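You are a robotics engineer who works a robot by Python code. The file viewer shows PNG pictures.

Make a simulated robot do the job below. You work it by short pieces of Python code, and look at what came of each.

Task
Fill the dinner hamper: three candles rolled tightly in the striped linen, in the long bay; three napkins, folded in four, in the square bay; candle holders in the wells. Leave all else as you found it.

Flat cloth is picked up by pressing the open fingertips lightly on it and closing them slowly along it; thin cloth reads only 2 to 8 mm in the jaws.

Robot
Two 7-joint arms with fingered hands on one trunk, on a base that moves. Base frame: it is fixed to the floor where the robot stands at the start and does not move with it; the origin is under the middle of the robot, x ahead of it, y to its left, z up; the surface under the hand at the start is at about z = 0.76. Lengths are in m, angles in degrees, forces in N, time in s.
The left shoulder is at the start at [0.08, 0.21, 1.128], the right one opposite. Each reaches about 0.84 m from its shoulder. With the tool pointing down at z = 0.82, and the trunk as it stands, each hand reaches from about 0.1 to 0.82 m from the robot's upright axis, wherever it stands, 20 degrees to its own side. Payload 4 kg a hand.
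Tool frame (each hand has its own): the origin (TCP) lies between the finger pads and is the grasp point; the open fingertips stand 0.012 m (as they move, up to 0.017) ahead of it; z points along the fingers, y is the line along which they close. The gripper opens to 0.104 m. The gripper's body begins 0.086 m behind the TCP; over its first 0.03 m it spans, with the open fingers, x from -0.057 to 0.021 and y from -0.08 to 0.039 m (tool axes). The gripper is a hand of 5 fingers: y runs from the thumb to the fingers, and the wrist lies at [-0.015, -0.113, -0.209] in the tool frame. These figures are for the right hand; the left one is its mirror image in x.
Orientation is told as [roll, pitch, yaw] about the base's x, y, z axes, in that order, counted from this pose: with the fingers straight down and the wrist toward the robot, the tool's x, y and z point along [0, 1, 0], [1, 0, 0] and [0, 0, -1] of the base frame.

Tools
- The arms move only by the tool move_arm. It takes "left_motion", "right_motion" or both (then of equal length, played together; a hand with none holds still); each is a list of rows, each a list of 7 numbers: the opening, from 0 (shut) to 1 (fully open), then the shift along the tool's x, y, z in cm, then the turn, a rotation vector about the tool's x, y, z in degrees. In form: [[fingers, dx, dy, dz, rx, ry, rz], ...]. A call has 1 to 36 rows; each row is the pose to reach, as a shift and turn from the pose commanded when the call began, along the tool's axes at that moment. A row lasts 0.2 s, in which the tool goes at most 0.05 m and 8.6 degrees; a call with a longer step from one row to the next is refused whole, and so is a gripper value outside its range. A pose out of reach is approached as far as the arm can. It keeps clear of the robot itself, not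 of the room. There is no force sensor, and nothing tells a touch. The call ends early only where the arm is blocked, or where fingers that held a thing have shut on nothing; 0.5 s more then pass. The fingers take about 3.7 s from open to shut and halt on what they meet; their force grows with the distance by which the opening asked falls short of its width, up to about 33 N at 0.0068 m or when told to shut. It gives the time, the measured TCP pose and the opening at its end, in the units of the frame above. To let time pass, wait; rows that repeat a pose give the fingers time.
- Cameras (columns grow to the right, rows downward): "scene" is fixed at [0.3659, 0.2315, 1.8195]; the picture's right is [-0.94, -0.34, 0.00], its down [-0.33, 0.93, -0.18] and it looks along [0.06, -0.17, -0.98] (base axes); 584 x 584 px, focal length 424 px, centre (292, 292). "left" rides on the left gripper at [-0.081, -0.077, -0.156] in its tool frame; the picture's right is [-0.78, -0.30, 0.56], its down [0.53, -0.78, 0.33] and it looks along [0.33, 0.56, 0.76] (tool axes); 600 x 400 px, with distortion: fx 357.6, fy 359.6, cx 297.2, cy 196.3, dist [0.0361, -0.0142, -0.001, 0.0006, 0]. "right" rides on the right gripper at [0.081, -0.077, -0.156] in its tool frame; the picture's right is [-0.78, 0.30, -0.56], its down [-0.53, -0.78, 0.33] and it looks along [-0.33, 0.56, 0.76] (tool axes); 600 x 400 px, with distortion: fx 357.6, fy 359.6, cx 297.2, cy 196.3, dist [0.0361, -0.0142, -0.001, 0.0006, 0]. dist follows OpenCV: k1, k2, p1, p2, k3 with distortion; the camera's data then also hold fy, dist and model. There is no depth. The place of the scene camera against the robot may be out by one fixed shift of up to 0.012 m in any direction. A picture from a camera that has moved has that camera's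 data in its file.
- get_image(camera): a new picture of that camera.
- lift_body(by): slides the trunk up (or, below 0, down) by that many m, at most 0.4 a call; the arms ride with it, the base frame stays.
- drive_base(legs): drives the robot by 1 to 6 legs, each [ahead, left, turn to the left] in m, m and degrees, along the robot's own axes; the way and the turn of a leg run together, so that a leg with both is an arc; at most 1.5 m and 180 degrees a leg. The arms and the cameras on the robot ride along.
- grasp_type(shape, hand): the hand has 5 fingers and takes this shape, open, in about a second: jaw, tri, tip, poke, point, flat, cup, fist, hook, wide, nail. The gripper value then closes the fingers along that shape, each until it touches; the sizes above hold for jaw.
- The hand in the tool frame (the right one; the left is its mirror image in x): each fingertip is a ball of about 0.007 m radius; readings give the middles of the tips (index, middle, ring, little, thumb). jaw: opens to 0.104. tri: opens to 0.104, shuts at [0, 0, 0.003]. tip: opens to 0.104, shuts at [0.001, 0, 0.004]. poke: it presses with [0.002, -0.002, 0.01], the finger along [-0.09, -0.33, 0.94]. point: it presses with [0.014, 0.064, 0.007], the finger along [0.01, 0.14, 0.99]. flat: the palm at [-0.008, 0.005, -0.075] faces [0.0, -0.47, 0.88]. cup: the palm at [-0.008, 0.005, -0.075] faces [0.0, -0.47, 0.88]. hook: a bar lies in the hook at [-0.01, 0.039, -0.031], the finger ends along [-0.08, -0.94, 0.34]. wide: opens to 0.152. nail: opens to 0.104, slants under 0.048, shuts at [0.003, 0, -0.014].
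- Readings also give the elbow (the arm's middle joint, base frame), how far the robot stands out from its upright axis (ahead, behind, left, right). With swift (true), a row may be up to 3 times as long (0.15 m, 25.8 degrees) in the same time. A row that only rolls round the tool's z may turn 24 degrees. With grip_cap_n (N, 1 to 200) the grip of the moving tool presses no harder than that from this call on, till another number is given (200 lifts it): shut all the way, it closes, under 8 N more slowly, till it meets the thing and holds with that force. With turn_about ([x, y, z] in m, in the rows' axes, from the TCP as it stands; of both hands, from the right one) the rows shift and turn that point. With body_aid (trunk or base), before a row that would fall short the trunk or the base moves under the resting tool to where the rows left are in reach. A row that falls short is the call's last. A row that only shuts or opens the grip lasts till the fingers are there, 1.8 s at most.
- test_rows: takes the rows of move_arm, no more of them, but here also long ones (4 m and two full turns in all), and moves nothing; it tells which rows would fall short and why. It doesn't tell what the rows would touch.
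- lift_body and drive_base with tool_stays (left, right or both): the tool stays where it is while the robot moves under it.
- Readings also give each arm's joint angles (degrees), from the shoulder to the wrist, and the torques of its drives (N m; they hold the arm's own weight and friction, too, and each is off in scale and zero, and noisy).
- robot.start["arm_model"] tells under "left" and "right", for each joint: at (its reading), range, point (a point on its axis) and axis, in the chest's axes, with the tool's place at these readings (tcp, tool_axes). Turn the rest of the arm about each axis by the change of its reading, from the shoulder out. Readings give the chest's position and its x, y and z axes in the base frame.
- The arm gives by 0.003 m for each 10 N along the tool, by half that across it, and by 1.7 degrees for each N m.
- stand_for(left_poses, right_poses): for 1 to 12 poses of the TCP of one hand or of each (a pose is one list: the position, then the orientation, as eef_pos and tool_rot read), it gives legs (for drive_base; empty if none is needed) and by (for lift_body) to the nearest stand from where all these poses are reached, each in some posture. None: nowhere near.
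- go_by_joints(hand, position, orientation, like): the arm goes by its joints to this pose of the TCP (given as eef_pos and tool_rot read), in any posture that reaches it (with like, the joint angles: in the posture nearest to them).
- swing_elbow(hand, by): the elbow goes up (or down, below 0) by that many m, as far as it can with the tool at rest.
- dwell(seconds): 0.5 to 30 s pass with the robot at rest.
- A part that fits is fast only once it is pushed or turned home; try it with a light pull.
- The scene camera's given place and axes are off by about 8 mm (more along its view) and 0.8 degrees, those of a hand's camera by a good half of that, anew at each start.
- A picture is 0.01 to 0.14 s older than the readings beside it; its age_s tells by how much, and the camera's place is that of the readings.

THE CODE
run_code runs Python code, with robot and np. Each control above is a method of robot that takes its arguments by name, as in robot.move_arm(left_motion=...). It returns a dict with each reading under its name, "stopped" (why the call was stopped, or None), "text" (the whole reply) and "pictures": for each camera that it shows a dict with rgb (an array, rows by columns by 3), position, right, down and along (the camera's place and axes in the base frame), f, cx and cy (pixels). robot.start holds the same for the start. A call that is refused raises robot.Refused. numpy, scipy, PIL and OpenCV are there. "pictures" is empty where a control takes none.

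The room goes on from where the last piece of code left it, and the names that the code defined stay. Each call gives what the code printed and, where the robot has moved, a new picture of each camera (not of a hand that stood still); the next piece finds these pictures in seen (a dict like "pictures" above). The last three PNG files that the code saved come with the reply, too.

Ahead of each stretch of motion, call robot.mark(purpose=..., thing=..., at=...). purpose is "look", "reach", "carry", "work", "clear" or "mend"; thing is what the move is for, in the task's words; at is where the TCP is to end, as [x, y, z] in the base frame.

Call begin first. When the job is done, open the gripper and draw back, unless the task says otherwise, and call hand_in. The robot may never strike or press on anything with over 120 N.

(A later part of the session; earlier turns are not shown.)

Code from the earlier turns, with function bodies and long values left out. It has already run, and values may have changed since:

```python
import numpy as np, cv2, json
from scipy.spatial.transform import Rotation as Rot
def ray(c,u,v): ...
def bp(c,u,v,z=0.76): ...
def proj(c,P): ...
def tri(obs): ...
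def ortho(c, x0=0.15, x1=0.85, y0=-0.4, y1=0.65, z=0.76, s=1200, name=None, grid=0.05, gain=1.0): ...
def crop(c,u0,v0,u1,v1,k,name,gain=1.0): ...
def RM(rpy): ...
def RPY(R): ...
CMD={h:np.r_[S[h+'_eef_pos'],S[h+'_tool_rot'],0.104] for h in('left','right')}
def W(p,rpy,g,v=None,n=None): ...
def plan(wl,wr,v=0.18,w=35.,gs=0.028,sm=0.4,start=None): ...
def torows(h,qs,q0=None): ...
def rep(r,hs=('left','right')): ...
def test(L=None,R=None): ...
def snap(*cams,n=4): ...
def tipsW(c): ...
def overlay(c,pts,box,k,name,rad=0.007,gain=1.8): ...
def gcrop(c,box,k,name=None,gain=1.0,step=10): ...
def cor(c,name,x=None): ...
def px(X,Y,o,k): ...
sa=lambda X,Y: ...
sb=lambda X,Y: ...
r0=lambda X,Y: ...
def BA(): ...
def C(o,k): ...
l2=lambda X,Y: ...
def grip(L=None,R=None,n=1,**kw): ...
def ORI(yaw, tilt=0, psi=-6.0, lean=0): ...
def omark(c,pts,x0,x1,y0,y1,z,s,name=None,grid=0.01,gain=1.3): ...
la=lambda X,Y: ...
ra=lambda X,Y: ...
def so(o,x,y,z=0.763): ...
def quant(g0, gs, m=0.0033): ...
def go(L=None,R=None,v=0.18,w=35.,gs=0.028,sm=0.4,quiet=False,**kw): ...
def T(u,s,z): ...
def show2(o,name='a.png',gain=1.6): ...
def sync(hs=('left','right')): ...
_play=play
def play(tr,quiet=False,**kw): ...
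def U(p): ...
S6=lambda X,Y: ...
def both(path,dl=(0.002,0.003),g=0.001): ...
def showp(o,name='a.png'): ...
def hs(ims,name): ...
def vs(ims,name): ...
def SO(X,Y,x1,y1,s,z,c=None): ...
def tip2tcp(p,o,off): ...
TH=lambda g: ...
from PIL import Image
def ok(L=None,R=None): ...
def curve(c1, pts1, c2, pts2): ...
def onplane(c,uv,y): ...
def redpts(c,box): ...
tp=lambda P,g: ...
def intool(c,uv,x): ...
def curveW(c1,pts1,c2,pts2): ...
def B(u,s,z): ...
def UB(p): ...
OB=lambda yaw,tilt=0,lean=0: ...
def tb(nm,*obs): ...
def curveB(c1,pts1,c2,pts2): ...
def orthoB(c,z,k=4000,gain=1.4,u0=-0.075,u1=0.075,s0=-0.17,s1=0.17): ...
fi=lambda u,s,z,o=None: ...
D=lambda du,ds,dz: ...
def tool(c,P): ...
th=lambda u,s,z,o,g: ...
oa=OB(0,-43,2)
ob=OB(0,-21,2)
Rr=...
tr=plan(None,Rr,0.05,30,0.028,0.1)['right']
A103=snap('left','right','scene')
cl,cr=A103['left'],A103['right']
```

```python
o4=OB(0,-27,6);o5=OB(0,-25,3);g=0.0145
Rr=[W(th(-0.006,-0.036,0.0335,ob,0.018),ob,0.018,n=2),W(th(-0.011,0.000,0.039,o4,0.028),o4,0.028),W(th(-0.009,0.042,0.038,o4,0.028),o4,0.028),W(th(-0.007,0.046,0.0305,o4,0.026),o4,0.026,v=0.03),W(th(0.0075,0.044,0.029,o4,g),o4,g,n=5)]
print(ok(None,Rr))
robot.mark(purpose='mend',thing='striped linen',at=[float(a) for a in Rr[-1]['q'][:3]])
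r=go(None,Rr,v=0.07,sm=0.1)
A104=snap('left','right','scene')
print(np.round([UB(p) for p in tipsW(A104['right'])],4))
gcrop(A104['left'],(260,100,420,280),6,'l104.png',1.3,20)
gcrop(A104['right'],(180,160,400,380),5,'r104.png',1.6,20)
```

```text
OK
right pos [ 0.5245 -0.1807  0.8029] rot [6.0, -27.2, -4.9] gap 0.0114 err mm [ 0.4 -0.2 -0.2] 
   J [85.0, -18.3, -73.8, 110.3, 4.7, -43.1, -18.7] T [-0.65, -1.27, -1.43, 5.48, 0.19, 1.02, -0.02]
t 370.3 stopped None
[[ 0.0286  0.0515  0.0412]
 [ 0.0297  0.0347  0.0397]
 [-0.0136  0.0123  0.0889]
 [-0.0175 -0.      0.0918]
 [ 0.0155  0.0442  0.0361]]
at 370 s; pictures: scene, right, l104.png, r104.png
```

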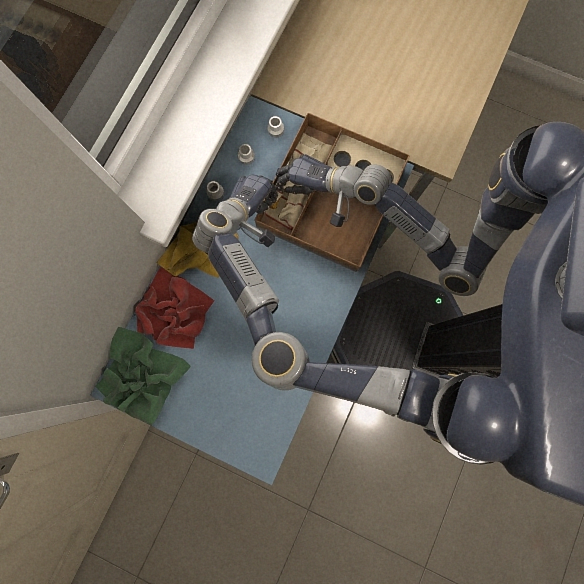

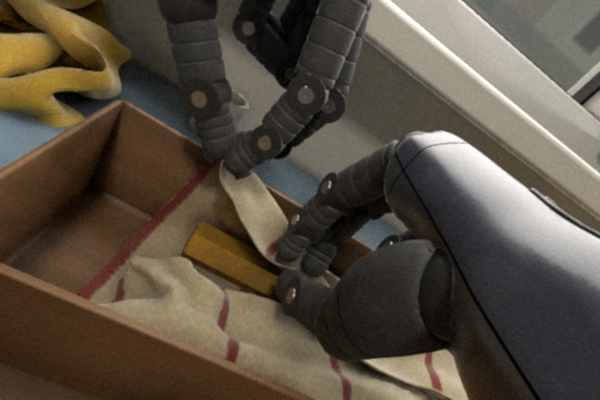

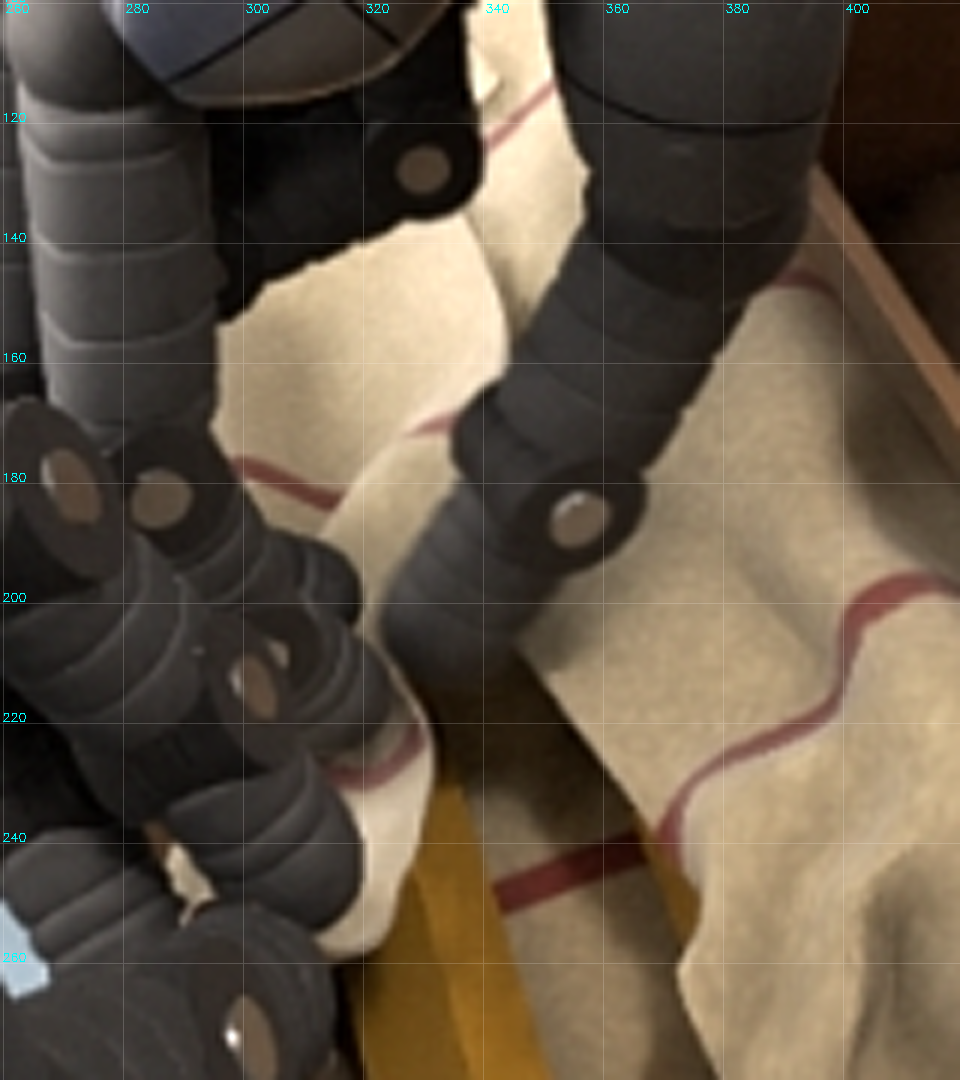

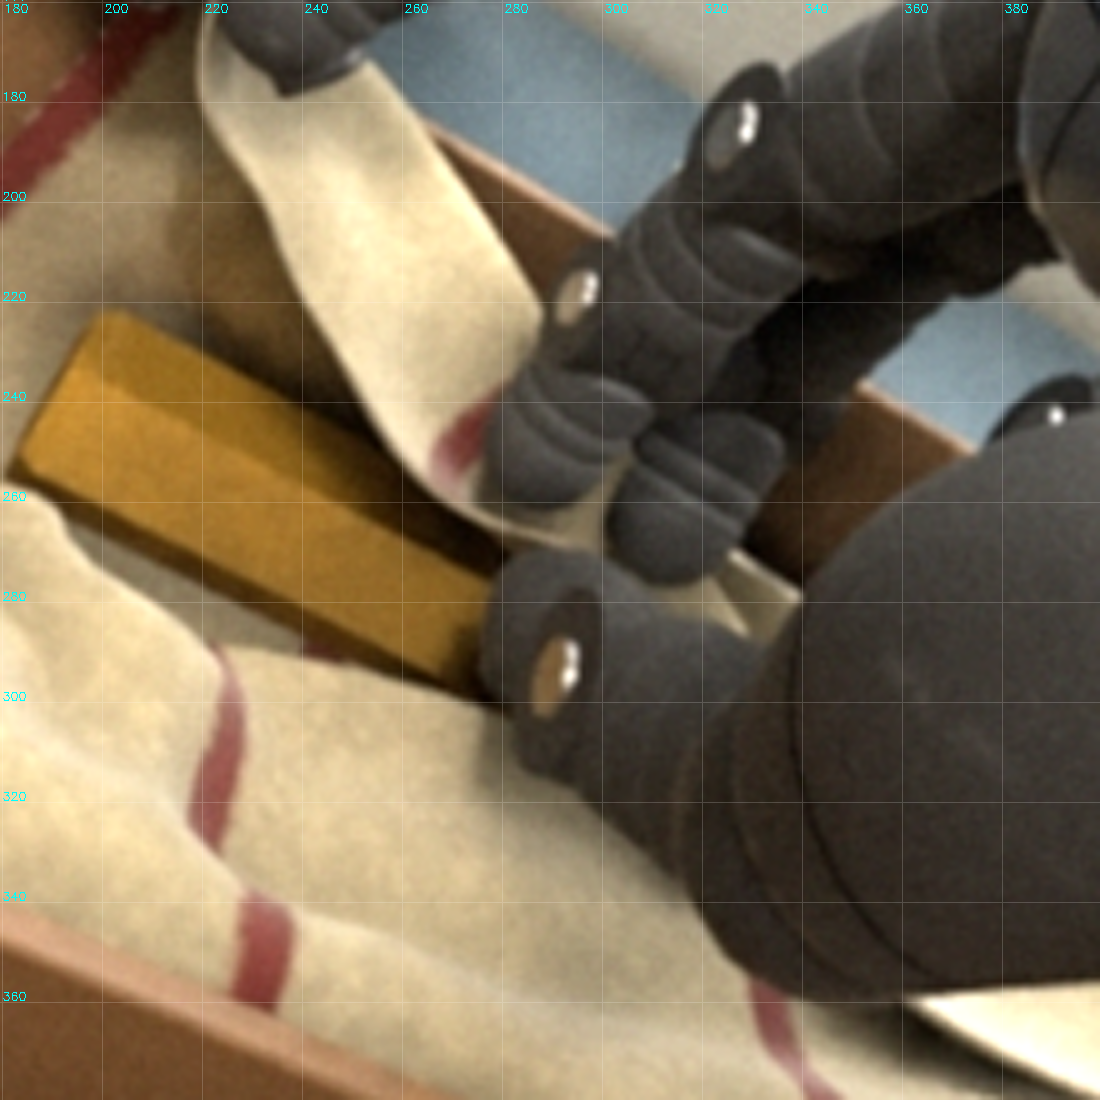

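```python
oL=CMD['left'][3:6].copy();pL=B(0.025,0.112,0.079)
o8=OB(0,-16,7);g8=0.064
Rr=[W(th(-0.006,0.040,0.036,o4,0.022),o4,0.022,n=2),W(th(-0.008,0.036,0.060,o4,0.036),o4,0.036),W(th(-0.009,0.040,0.058,o8,g8),o8,g8),W(th(-0.009,0.048,0.0315,o8,g8),o8,g8,v=0.06)]
p0=CMD['left'][:3].copy()
Ll=[W(p0,oL,0.001),W(p0,oL,0.001),W(p0*0.4+pL*0.6,oL,0.001),W(pL,oL,0.001)]
print(ok(Ll,Rr))
tr=plan(Ll,Rr,0.08,35,0.028,0.2)['right']
print([tuple(UB(q[:3]+RM(q[3:6])@np.array([-0.009,q[6]/2+0.007,0.004]))[[0,2]].round(3).tolist()) for q in tr])
robot.mark(purpose='mend',thing='striped linen',at=[float(a) for a in Rr[-1]['q'][:3]])
r=go(Ll,Rr,v=0.08,sm=0.2)
A105=snap('left','right','scene')
print(np.round([UB(p) for p in tipsW(A105['right'])],4))
gcrop(A105['left'],(220,80,440,320),5,'l105.png',1.3,20)
gcrop(A105['right'],(160,160,400,400),5,'r105.png',1.6,20)
```

```text
OK
[(0.032, 0.043), (0.029, 0.048), (0.029, 0.056), (0.033, 0.068), (0.037, 0.079), (0.043, 0.081), (0.048, 0.08), (0.054, 0.08), (0.06, 0.079), (0.065, 0.077), (0.067, 0.068), (0.067, 0.057), (0.067, 0.051)]
left pos [ 0.5412 -0.1174  0.8409] rot [-8.4, -14.8, -92.5] gap 0.0044 err mm [ 5.4 -4.5 -3.1] 
   J [2.3, 79.1, -95.4, 40.2, 140.3, -61.0, -72.2] T [-0.24, 13.97, 5.01, 3.03, 0.8, 0.26, 0.0]
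right pos [ 0.5231 -0.1862  0.8369] rot [6.6, -22.6, -4.8] gap 0.0564 err mm [-10.1  -8.9  26.8] 
   J [105.6, -24.6, -90.8, 114.6, 0.6, -58.6, -22.4] T [-0.26, -3.15, -1.69, 4.75, 0.32, 0.91, 0.01]
t 373.4 stopped None
[[ 0.0527  0.0478  0.0832]
 [ 0.0532  0.0285  0.0814]
 [-0.008   0.0073  0.1181]
 [-0.0115 -0.0048  0.1216]
 [-0.0137  0.0388  0.0548]]
at 373 s; pictures: scene, right, left, l105.png, r105.png
```

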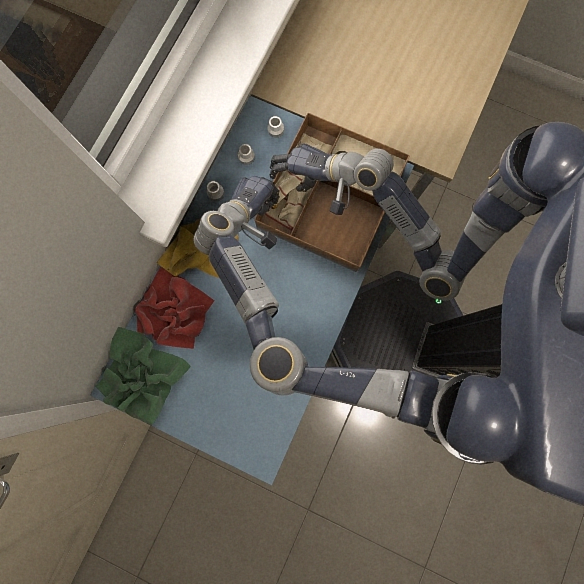

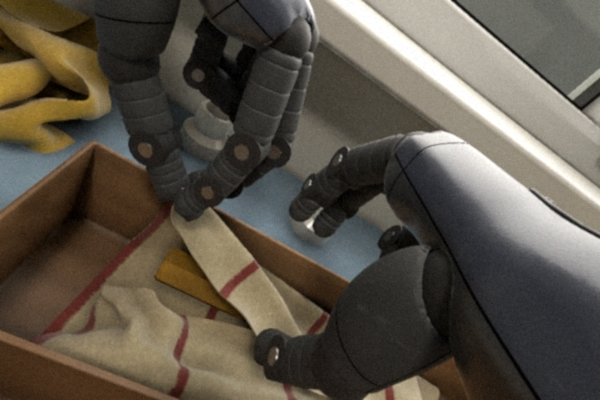

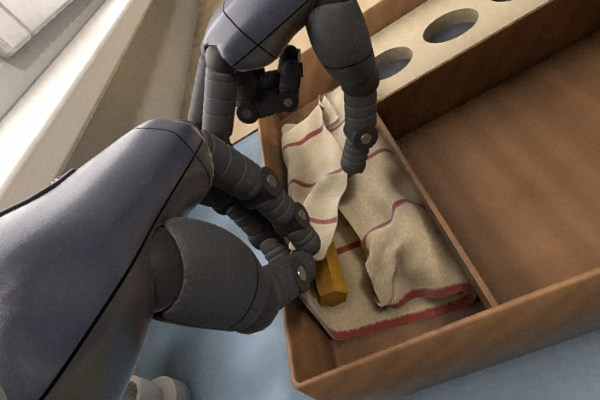

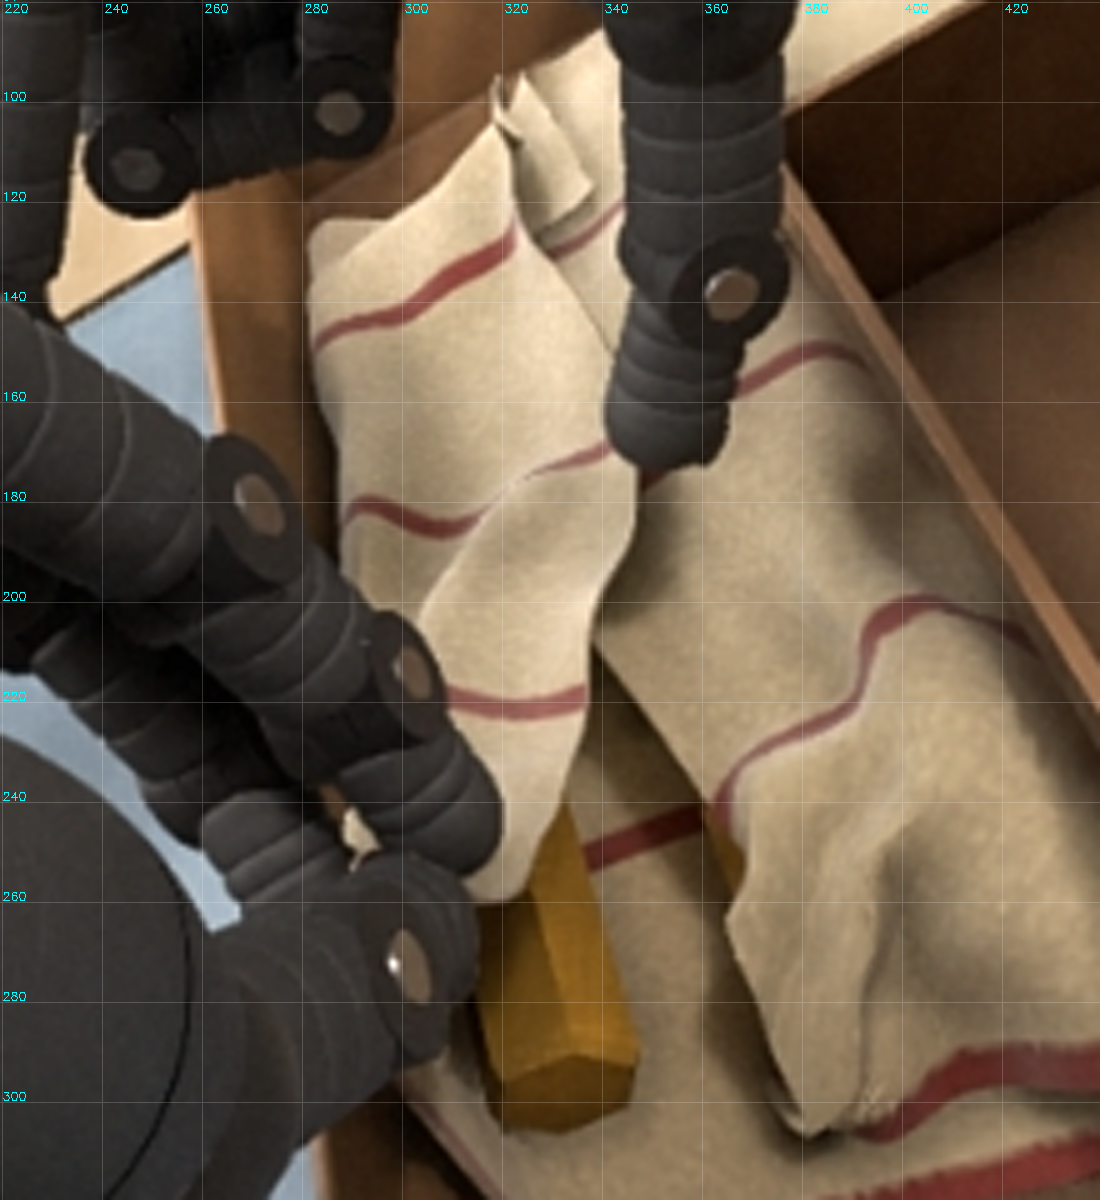

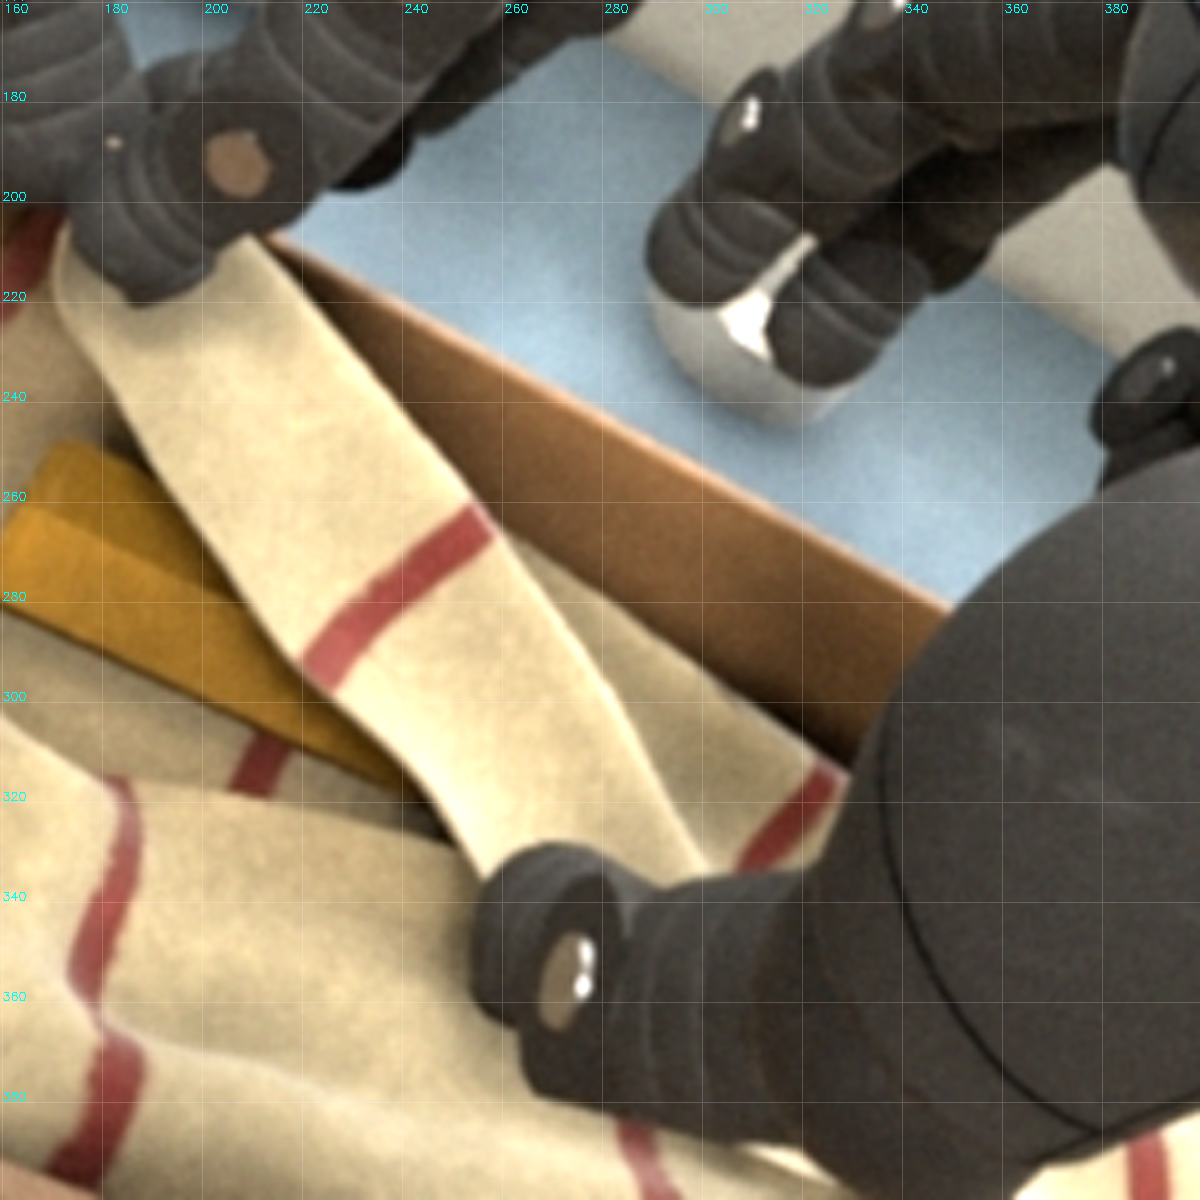

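```python
print(r['text'][:2500]);print(CMD)
print({k:v for k,v in r.items() if 'elbow' in k})
am=robot.start['arm_model']['right'];print([(j['range']) for j in am['joints']] if 'joints' in am else am)
```

```text
time_s: 373.4
left_eef_pos: [0.5412, -0.1174, 0.8409]
left_tool_rot: [-8.4, -14.8, -92.5]
left_finger_gap: 0.0044
left_shape: tri
left_fingertips: [[-0.0075, 0.0069, 0.0024], [0.0082, 0.0058, 0.0018], [0.0251, -0.0054, -0.0647], [0.0369, -0.0057, -0.0708], [-0.0008, -0.0027, 0.0006]]
left_joint angles: [2.3, 79.1, -95.4, 40.2, 140.3, -61.0, -72.2]
left_joint torques: [-0.24, 13.97, 5.01, 3.03, 0.8, 0.26, 0.0]
left_elbow: [0.374, 0.242, 1.071]
right_eef_pos: [0.5231, -0.1862, 0.8369]
right_tool_rot: [6.6, -22.6, -4.8]
right_finger_gap: 0.0564
right_shape: tri
right_fingertips: [[0.0095, 0.036, 0.0039], [-0.0098, 0.0358, 0.0035], [-0.0244, -0.0065, -0.0559], [-0.0359, -0.0084, -0.0619], [0.0004, -0.0362, 0.0035]]
right_joint angles: [105.6, -24.6, -90.8, 114.6, 0.6, -58.6, -22.4]
right_joint torques: [-0.26, -3.15, -1.69, 4.75, 0.32, 0.91, 0.01]
right_elbow: [0.094, -0.085, 0.853]
right hand out of reach, approached as far as the arm can: row 9 (row 9: joint 1 at its end (1 is at the shoulder); short by 0.006 m and 4.0 degrees)
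left joints allow a turn about the tool's z of: [20.0, -60.0]
right joints allow a turn about the tool's z of: [70.0, 0.0]
trunk travel left (down, up): [-0.501, 0.339]
robot x, y, heading: [0.0015, 0.0015, -0.1]
stands out: [0.64, 0.27, 0.31, 0.29]
chest position: [0.0031, -0.0001, 1.1259]
chest axes: [[1.0, 0.0, -0.0028], [0.0, 1.0, 0.0001], [0.0028, -0.0001, 1.0]]
{'left': array([  0.5358,  -0.1129,   0.844 ,  -8.2784, -14.8506, -92.5644,   0.001 ]), 'right': array([  0.5332,  -0.1773,   0.8101,   7.    , -16.    ,  -4.7   ,   0.064 ])}
{'left_elbow': [0.374, 0.242, 1.071], 'right_elbow': [0.094, -0.085, 0.853]}
{'at': [44.65, 70.36, -53.67, 100.34, 48.65, -98.02, 33.5], 'range': [[-107.0, 107.0], [-66.0, 124.0], [-147.0, 147.0], [2.0, 147.0], [-164.0, 164.0], [-115.0, 115.0], [-172.0, 172.0]], 'point': [[0.0774, -0.2109, 0.0701], [0.0775, -0.2108, 0.0001], [0.1379, -0.2704, -0.03], [0.2646, -0.418, -0.1116], [0.304, -0.3542, -0.0484], [0.4213, -0.2431, 0.0763], [0.4634, -0.2429, 0.0204]], 'axis': [[0.0022, 0.0007, -1.0], [-0.7028, -0.7114, -0.0021], [0.6707, -0.6617, -0.3351], [-0.2254, -0.6123, 0.7578], [0.5747, 0.5445, 0.6109], [0.4416, -0.8348, 0.3287], [0.6021, 0.0041, -0.7984]], 'slides': [False, False, False, False, False, False, False], 'tcp': [0.5348, -0.2271, -0.1329], 'tool_axes': [[-0.0011, 1.0, 0.0043], [1.0, 0.0011, 0.0004], [0.0004, 0.0043, -1.0]]}
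at 373 s; pictures: none, as the robot has not moved
```

```python
sync();print(CMD)
robot.mark(purpose='mend',thing='striped linen',at=[float(a) for a in CMD['right'][:3]])
r=robot.swing_elbow(hand='right',by=-0.06)
print(r['stopped'],r['right_elbow'],r['right_joint angles'],r['right_eef_pos']);print(r['text'][-900:])
```

```text
{'left': array([  0.5412,  -0.1174,   0.8409,  -8.4   , -14.8   , -92.5   ,   0.001 ]), 'right': array([  0.5231,  -0.1862,   0.8369,   6.6   , -22.6   ,  -4.8   ,   0.064 ])}
None [0.094, -0.085, 0.853] [105.6, -24.6, -90.8, 114.6, 0.6, -58.6, -22.4] [0.5231, -0.1863, 0.837]
[2.3, 79.2, -95.4, 40.2, 140.3, -61.0, -72.2]
left_joint torques: [-0.76, 13.96, 4.99, 2.39, 0.96, 0.11, -0.06]
left_elbow: [0.374, 0.242, 1.071]
right_eef_pos: [0.5231, -0.1863, 0.837]
right_tool_rot: [6.6, -22.6, -4.8]
right_finger_gap: 0.0564
right_shape: tri
right_fingertips: [[0.0095, 0.036, 0.0039], [-0.0098, 0.0358, 0.0035], [-0.0244, -0.0065, -0.0559], [-0.0359, -0.0084, -0.0619], [0.0004, -0.0362, 0.0035]]
right_joint angles: [105.6, -24.6, -90.8, 114.6, 0.6, -58.6, -22.4]
right_joint torques: [-0.31, -3.31, -1.53, 4.98, 0.33, 0.92, 0.0]
right_elbow: [0.094, -0.085, 0.853]
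right hand out of reach, approached as far as the arm can: row 1
trunk travel left (down, up): [-0.501, 0.339]
robot x, y, heading: [0.0015, 0.0015, -0.1]
stands out: [0.64, 0.27, 0.31, 0.29]
chest position: [0.0031, -0.0001, 1.1259]
chest axes: [[1.0, 0.0, -0.0028], [0.0, 1.0, 0.0001], [0.0028, -0.0001, 1.0]]
at 374 s; pictures: scene
```

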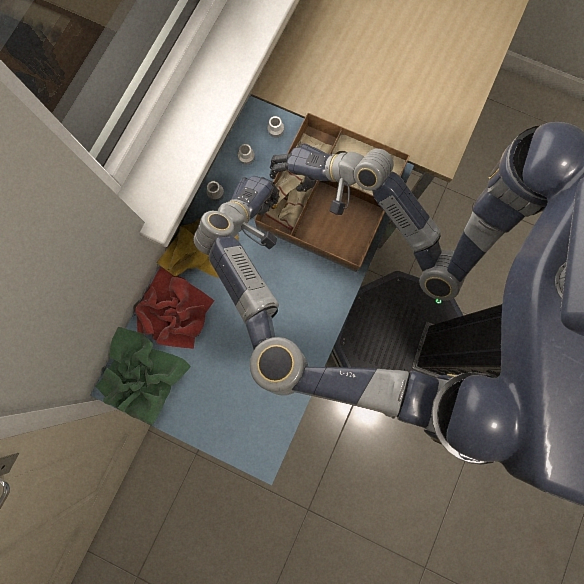

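```python
def FK(h,q,chest=None):
    am=robot.start['arm_model'][h];R=np.eye(3);t=np.zeros(3);pts=[]
    for i in range(7):
        p=np.array(am['point'][i]);a=np.array(am['axis'][i]);a=a/np.linalg.norm(a)
        pts.append(R@p+t)
        Ri=Rot.from_rotvec(a*np.radians(q[i]-am['at'][i])).as_matrix()
        t=R@(p-Ri@p)+t;R=R@Ri
    c=np.array([0.0031,-0.0001,1.1259]) if chest is None else chest
    return R@np.array(am['tcp'])+t+c, R@np.array(am['tool_axes']).T, np.array(pts)+c
q0=np.array(r['right_joint angles'])
p,Rm,pts=FK('right',q0);print(p,RPY(Rm),pts[3])
from scipy.optimize import least_squares
def IK(h,p,rpy,like,w=2e-4):
    Rt=RM(rpy)
    def f(q):
        a,b,_=FK(h,q);return np.r_[(a-p)*10,Rot.from_matrix(Rt.T@b).as_rotvec(),w*(q-like)]
    s=least_squares(f,np.array(like,float));return s.x
like=np.array([62,10,-66,110,3,-60,16.])
tgt=th(-0.009,0.040,0.058,o8,g8)
q1=IK('right',tgt,o8,like);print(q1.round(1),FK('right',q1)[2][3])
for a in np.linspace(0,1,6):
    p,Rm,pts=FK('right',q0+(q1-q0)*a);print(UB(p),np.round(RPY(Rm),1),pts[3].round(3))
print(robot.test_rows(right_motion=[[0.6,0,0,0,0,0,0]])['text'][-500:])
```

```text
[ 0.5219 -0.1872  0.8393] [  6.5958 -22.8196  -4.7816] [ 0.0955 -0.0853  0.8532]
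[ 53.   20.7 -62.7 110.6   6.9 -67.2  23.8] [ 0.1255 -0.2991  0.8421]
[0.0172 0.0369 0.0743] [  6.6 -22.8  -4.8] [ 0.095 -0.085  0.853]
[-0.0068  0.043   0.0376] [  7.  -17.   -3.3] [ 0.069 -0.127  0.837]
[-0.0186  0.0379  0.0185] [  6.5 -13.3  -2.9] [ 0.058 -0.175  0.828]
[-0.0153  0.0302  0.018 ] [  5.7 -12.   -3.1] [ 0.065 -0.224  0.826]
[0.0018 0.0284 0.0359] [  5.6 -13.   -3.8] [ 0.088 -0.267  0.831]
[0.0277 0.0396 0.0716] [  7.  -16.   -4.7] [ 0.126 -0.299  0.842]
every row is in reach
right fingertips at the last pose, as now bent (base frame): [[0.558, -0.18, 0.848], [0.557, -0.198, 0.846], [0.494, -0.215, 0.883], [0.49, -0.227, 0.887], [0.491, -0.183, 0.821]]
at 374 s; pictures: scene
```

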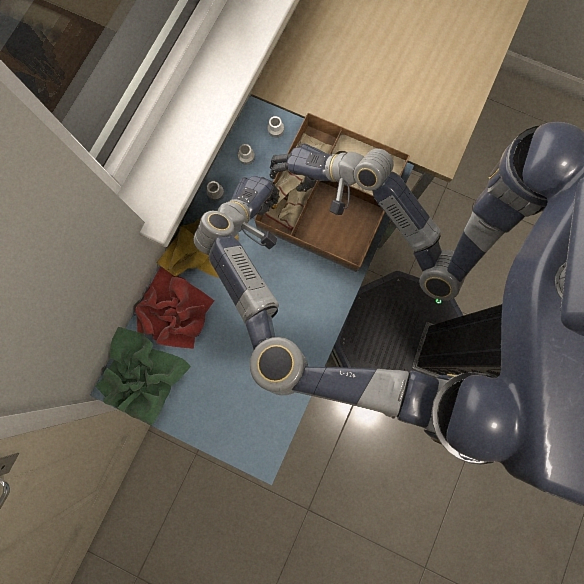

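```python
r=robot.swing_elbow(hand='right',by=0.03)
print(r['stopped'],r['right_elbow'],r['right_joint angles'],r['right_eef_pos'],r['time_s']);print([a for a in r['text'].split('\n') if 'reach' in a])
```

```text
None [0.099, -0.068, 0.861] [105.8, -28.2, -88.8, 114.6, 0.5, -58.8, -26.5] [0.5232, -0.186, 0.8368] 374.5
['right hand out of reach, approached as far as the arm can: row 1']
at 374 s; pictures: scene
```

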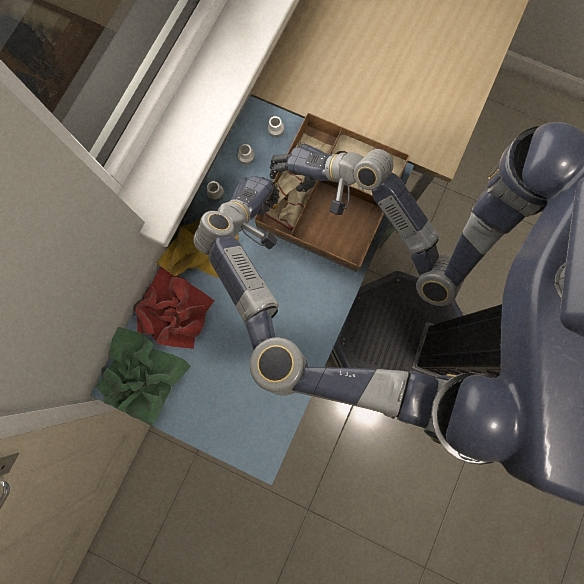

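```python
LAST=r;sync()
q0=np.array(r['right_joint angles'])
def selfm(h,p,rpy,q0,j2s):
    Rt=RM(rpy);q=q0.copy();out=[]
    for j2 in j2s:
        def f(x):
            qq=np.r_[x[0],j2,x[1:]];a,b,_=FK(h,qq);return np.r_[(a-p)*10,Rot.from_matrix(Rt.T@b).as_rotvec()]
        x=least_squares(f,np.r_[q[0],q[2:]]).x;q=np.r_[x[0],j2,x[1:]];out.append(q.copy())
    return np.array(out)
for nm,p,o in [('now',CMD['right'][:3],CMD['right'][3:6]),('next',th(-0.009,0.040,0.058,o8,g8),o8),('low',th(-0.009,0.048,0.0315,o8,g8),o8),('high',th(-0.009,0.040,0.10,o8,g8),o8),('t0',th(-0.009,0.040,0.058,OB(0,0,7),g8),OB(0,0,7)),('right',th(-0.009,-0.02,0.058,o8,g8),o8)]:
    S=selfm('right',p,o,q0,np.arange(-28,25,6));print(nm,S[:,0].round(0),[round(FK('right',q)[2][3][1],2) for q in S[::2]])
```

```text
now [106. 106. 108. 115. 163.  -0. -60. -70. -73.] [np.float64(-0.07), np.float64(-0.13), np.float64(-0.2), np.float64(-0.17), np.float64(-0.11)]
next [120. 126. 137. 180. 180. 360. 360. 325. 308.] [np.float64(-0.08), np.float64(-0.15), np.float64(-0.21), np.float64(-0.21), np.float64(-0.13)]
low [114. 117. 124. 146. 179. 358. 359. 308. 298.] [np.float64(-0.08), np.float64(-0.14), np.float64(-0.21), np.float64(-0.21), np.float64(-0.12)]
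high [132. 144. 180. 180. 180. 360. 360. 360. 331.] [np.float64(-0.1), np.float64(-0.21), np.float64(-0.21), np.float64(-0.21), np.float64(-0.16)]
t0 [152. 181. 181. 181. 181. 360. 361. 361. 361.] [np.float64(-0.14), np.float64(-0.21), np.float64(-0.21), np.float64(-0.21), np.float64(-0.21)]
right [133. 139. 151. 192. 192. 372. 372. 339. 322.] [np.float64(-0.1), np.float64(-0.16), np.float64(-0.21), np.float64(-0.22), np.float64(-0.14)]
at 374 s; pictures: none, as the robot has not moved
```

```python
for tl in [-23,-30,-38]:
  for u,z in [(-0.009,0.056),(-0.009,0.04),(0.01,0.056),(0.03,0.07)]:
    o=OB(0,tl,7);S=selfm('right',th(u,0.04,z,o,0.058),o,IK('right',th(u,0.04,z,o,0.058),o,q0),np.arange(-28,20,5));print(tl,u,z,S[:,0].round(0),[float(round(FK('right',q)[2][3][1],2)) for q in S[::3]])
```

```text
-23 -0.009 0.056 [107. 108. 109. 113. 125. 180. 360. 310. 294. 290.] [-0.07, -0.15, -0.21, -0.12]
-23 -0.009 0.04 [104. 104. 104. 106. 111. 151.  -0. -66. -74. -76.] [-0.07, -0.14, -0.21, -0.12]
-23 0.01 0.056 [114. 117. 121. 131. 171. 180. 360. 360. 314. 302.] [-0.08, -0.16, -0.21, -0.13]
-23 0.03 0.07 [125. 130. 140. 180. 180. 180. 360. 360. 360. 323.] [-0.09, -0.21, -0.21, -0.16]
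-30 -0.009 0.056 [ 96.  94.  91.  88.  82.  62. 134.  99.  92.  89.] [-0.06, -0.14, -0.22, -0.3]
-30 -0.009 0.04 [ 94.  90.  87.  81.  71.  12. 179. 112.  99.  93.] [-0.06, -0.14, -0.21, -0.3]
-30 0.01 0.056 [104. 103. 103. 104. 109. 141.  -0. -69. -75. -77.] [-0.07, -0.14, -0.21, -0.12]
-30 0.03 0.07 [114. 116. 120. 129. 161. 180. 360. 360. 312. 301.] [-0.08, -0.16, -0.21, -0.13]
-38 -0.009 0.056 [ 84.  79.  71.  58.  22.  -1. 179. 179. 124. 109.] [-0.06, -0.15, -0.21, -0.3]
-38 -0.009 0.04 [ 83.  76.  67.  52.  -1.  -0. 180. 179. 131. 113.] [-0.07, -0.16, -0.21, -0.3]
-38 0.01 0.056 [ 93.  89.  85.  78.  66.  -0. 180. 118. 102.  95.] [-0.06, -0.14, -0.21, -0.3]
-38 0.03 0.07 [103. 102. 101. 101. 104. 123.  36.  74.  78.  79.] [-0.07, -0.14, -0.22, -0.3]
at 374 s; pictures: none, as the robot has not moved
```

```python
def jpath(qa,qb,g=0.058,n=9):
    for a in np.linspace(0,1,n):
        p,Rm,pts=FK('right',qa+(qb-qa)*a);print('  th',UB(p+Rm@np.array([0,-g/2-0.007,0.003])),'idx',UB(p+Rm@np.array([0.009,g/2+0.007,0.003])),np.round(RPY(Rm),0),pts[3].round(2))
for tl,z,lk in [(-28,0.085,[92,14,-82,114,6,-58,5]),(-22,0.09,[75,18,-75,114,6,-62,14])]:
    o=OB(0,tl,7);t=th(0.0,0.025,z,o,0.058);q1=IK('right',t,o,np.array(lk,float));print(tl,z,q1.round(1));jpath(q0,q1)
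```

```text
-28 0.085 [ 70.8  17.  -77.  115.9   4.  -54.8  21.2]
  th [-0.0147  0.0382  0.0581] idx [0.0513 0.0471 0.087 ] [  7. -23.  -5.] [ 0.1  -0.07  0.86]
  th [-0.0237  0.0367  0.0467] idx [0.043  0.0455 0.074 ] [  7. -21.  -5.] [ 0.08 -0.09  0.85]
  th [-0.0296  0.0332  0.0393] idx [0.0374 0.0418 0.0658] [  6. -21.  -5.] [ 0.07 -0.12  0.84]
  th [-0.0321  0.0287  0.0362] idx [0.035  0.0372 0.0624] [  6. -21.  -5.] [ 0.06 -0.15  0.83]
  th [-0.0312  0.0242  0.0374] idx [0.0357 0.0326 0.0641] [  6. -21.  -5.] [ 0.06 -0.18  0.83]
  th [-0.0271  0.0207  0.043 ] idx [0.0394 0.029  0.0708] [  6. -22.  -5.] [ 0.06 -0.21  0.83]
  th [-0.0201  0.0191  0.0528] idx [0.0456 0.0275 0.0824] [  6. -24.  -5.] [ 0.07 -0.24  0.83]
  th [-0.0108  0.0203  0.0668] idx [0.0537 0.0289 0.0988] [  6. -26.  -5.] [ 0.08 -0.27  0.83]
  th [-0.     0.025  0.085] idx [0.063  0.0339 0.1198] [  7. -28.  -5.] [ 0.09 -0.3   0.84]
-22 0.09 [ 61.1  24.7 -69.4 114.5   8.6 -64.1  25.9]
  th [-0.0147  0.0382  0.0581] idx [0.0513 0.0471 0.087 ] [  7. -23.  -5.] [ 0.1  -0.07  0.86]
  th [-0.0296  0.0388  0.0399] idx [0.0376 0.0484 0.0655] [  7. -20.  -4.] [ 0.08 -0.1   0.85]
  th [-0.0401  0.0351  0.0278] idx [0.028  0.0451 0.0508] [  7. -18.  -4.] [ 0.07 -0.13  0.84]
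  th [-0.0454  0.029   0.0221] idx [0.0232 0.039  0.0435] [  6. -16.  -4.] [ 0.06 -0.16  0.83]
  th [-0.0451  0.0223  0.0229] idx [0.0237 0.0322 0.0436] [  6. -16.  -4.] [ 0.06 -0.2   0.83]
  th [-0.0395  0.0169  0.0302] idx [0.0292 0.0265 0.0512] [  6. -16.  -4.] [ 0.07 -0.24  0.83]
  th [-0.0293  0.0146  0.0439] idx [0.0391 0.024  0.0664] [  6. -17.  -4.] [ 0.08 -0.27  0.83]
  th [-0.0156  0.0169  0.0639] idx [0.052  0.026  0.0887] [  6. -19.  -5.] [ 0.1  -0.3   0.84]
  th [-0.     0.025  0.09 ] idx [0.0663 0.0339 0.118 ] [  7. -22.  -5.] [ 0.12 -0.32  0.85]
at 374 s; pictures: none, as the robot has not moved
```

```python
best=[]
for tl in [-30,-36,-42]:
  for z in [0.09,0.11,0.13]:
    for j2 in [10,14]:
        o=OB(0,tl,7);t=th(0.0,0.02,z,o,0.058)
        q1=selfm('right',t,o,np.array([90,j2,-85,114,4,-52,5.]),[j2])[0]
        p,Rm,_=FK('right',q1)
        if np.linalg.norm(p-t)>0.001: continue
        P=np.array([UB(FK('right',q0+(q1-q0)*a)[0]+FK('right',q0+(q1-q0)*a)[1]@np.array([0,-0.036,0.003])) for a in np.linspace(0,1,11)])
        print(tl,z,q1.round(0),'minz',P[:,2].min().round(3),'minu',P[:,0].min().round(3),'maxs',P[:,1].max().round(3))
```

```text
-30 0.09 [ 67.  10. -68. 117.   5. -53.  12.] minz 0.036 minu -0.034 maxs 0.038
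-30 0.09 [ 73.  14. -77. 117.   5. -53.  17.] minz 0.041 minu -0.029 maxs 0.038
-30 0.11 [ 48.  10. -48. 119.   6. -58.   9.] minz 0.024 minu -0.049 maxs 0.038
-30 0.11 [ 61.  14. -63. 119.   6. -57.  15.] minz 0.035 minu -0.04 maxs 0.038
-30 0.13 [  4.  10.  -0. 120.   6. -63.   2.] minz -0.002 minu -0.079 maxs 0.038
-30 0.13 [ 46.  14. -46. 120.   6. -62.  12.] minz 0.025 minu -0.053 maxs 0.038
-36 0.09 [ 96.  10. -98. 117.   3. -43.  14.] minz 0.058 minu -0.015 maxs 0.038
-36 0.09 [ 94.  14. -98. 117.   1. -43.  20.] minz 0.058 minu -0.015 maxs 0.038
-36 0.11 [ 82.  10. -83. 120.   4. -47.  13.] minz 0.055 minu -0.02 maxs 0.038
-36 0.11 [ 84.  14. -87. 120.   2. -47.  18.] minz 0.055 minu -0.019 maxs 0.038
-36 0.13 [ 65.  10. -65. 121.   5. -52.  11.] minz 0.045 minu -0.033 maxs 0.038
-36 0.13 [ 72.  14. -74. 121.   4. -52.  17.] minz 0.05 minu -0.029 maxs 0.038
-42 0.09 [ 125.   10. -126.  117.    1.  -32.   12.] minz 0.058 minu -0.015 maxs 0.038
-42 0.09 [ 113.   14. -118.  117.   -4.  -32.   21.] minz 0.058 minu -0.015 maxs 0.038
-42 0.11 [ 111.   10. -112.  120.    1.  -37.   14.] minz 0.058 minu -0.015 maxs 0.038
-42 0.11 [ 104.   14. -108.  120.   -2.  -37.   21.] minz 0.058 minu -0.015 maxs 0.038
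-42 0.13 [ 96.  10. -97. 122.   2. -41.  14.] minz 0.058 minu -0.015 maxs 0.038
-42 0.13 [ 93.  14. -97. 122.  -0. -41.  20.] minz 0.058 minu -0.015 maxs 0.038
at 374 s; pictures: none, as the robot has not moved
```

```python
o=OB(0,-36,7);t=th(0.0,0.02,0.09,o,0.058)
robot.mark(purpose='mend',thing='striped linen',at=[float(a) for a in t])
r=robot.go_by_joints(hand='right',position=[float(a) for a in t],orientation=[float(a) for a in o],like=[94,14,-98,117,1,-43,20])
print(r['stopped'],r['right_elbow'],r['right_joint angles'],r['right_eef_pos'],r['right_tool_rot'],r['time_s'])
if r['right_joint angles'][1]>5:
    r=robot.swing_elbow(hand='right',by=0.05)
    print(r['stopped'],r['right_elbow'],r['right_joint angles'],r['right_eef_pos'],r['right_tool_rot'],r['time_s'])
LAST=r;CMD['right'][:6]=np.r_[t,o];CMD['right'][6]=0.058
print([a for a in r['text'].split('\n') if 'reach' in a or 'gap' in a])
```

```text
None [0.057, -0.285, 0.837] [92.7, 14.3, -97.3, 117.7, 0.8, -43.2, 20.1] [0.5313, -0.2053, 0.8785] [7.1, -35.6, -4.9] 376.4
None [0.079, -0.389, 0.885] [84.1, 35.4, -102.8, 117.6, -9.2, -44.6, 51.5] [0.5312, -0.2055, 0.8781] [7.1, -35.7, -5.0] 377.6
['left_finger_gap: 0.0044', 'right_finger_gap: 0.0564']
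at 378 s; pictures: scene, right
```

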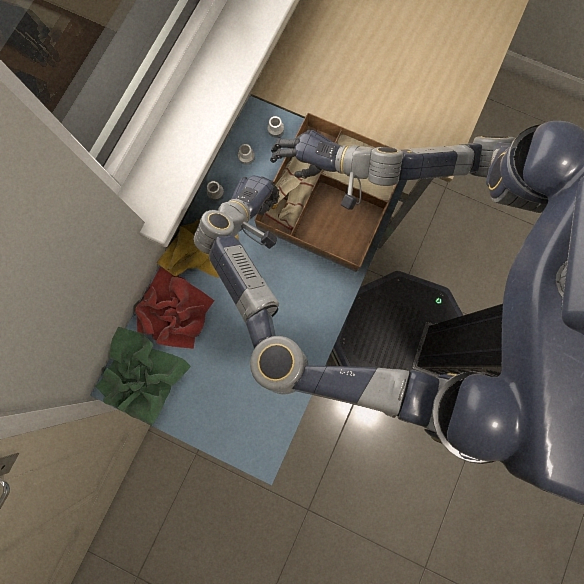

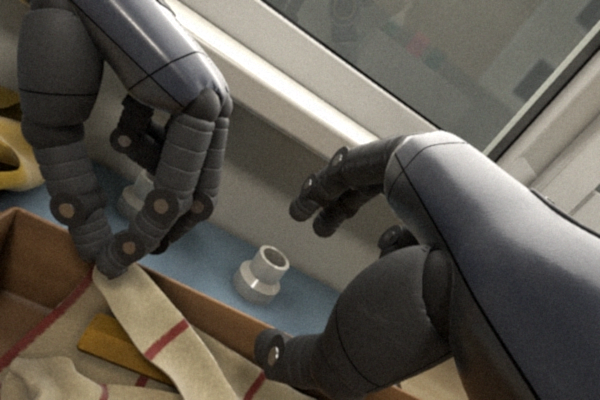

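```python
def play(tr,quiet=False,**kw):
    r=_play(tr,quiet,**kw)
    if r['stopped'] and 'now the measured' in r['text']: sync()
    sh=[a for a in r['text'].split('\n') if 'out of reach' in a]
    if sh: print('SHORT',sh);sync()
    return r
p0=CMD['left'][:3].copy();oL=OB(-90,8,-15)
Rr=[W(th(-0.009,0.042,0.058,o8,g8),o8,g8),W(th(-0.009,0.048,0.0315,o8,g8),o8,g8,v=0.06)]
Ll=[W(pL,oL,0.001),W(pL,oL,0.001)]
print(ok(Ll,Rr))
robot.mark(purpose='reach',thing='striped linen',at=[float(a) for a in Rr[-1]['q'][:3]])
r=go(Ll,Rr,v=0.08,sm=0.2)
A106=snap('left','right','scene')
print(np.round([UB(p) for p in tipsW(A106['right'])],4))
gcrop(A106['left'],(220,80,440,320),5,'l106.png',1.3,20)
gcrop(A106['right'],(160,160,400,400),5,'r106.png',1.6,20)
```

```text
OK
left pos [ 0.5364 -0.1139  0.8437] rot [-8.4, -14.8, -92.5] gap 0.0044 err mm [ 0.6 -1.  -0.3] 
   J [4.0, 79.4, -95.6, 43.1, 139.8, -60.1, -71.2] T [-0.42, 13.53, 5.29, 2.42, 0.95, 0.22, -0.04]
right pos [ 0.5334 -0.178   0.8098] rot [7.0, -15.9, -4.9] gap 0.064 err mm [ 0.2 -0.7 -0.3] 
   J [64.9, 40.1, -91.9, 108.3, 7.8, -60.1, 50.4] T [-0.63, 5.06, 3.74, 4.1, -0.73, 0.71, -0.04]
t 379.3 stopped None
[[ 0.0661  0.056   0.0524]
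 [ 0.0671  0.0381  0.0501]
 [ 0.0072  0.016   0.0935]
 [ 0.0041  0.0039  0.0974]
 [-0.0097  0.0477  0.0308]]
at 379 s; pictures: scene, right, left, l106.png, r106.png
```

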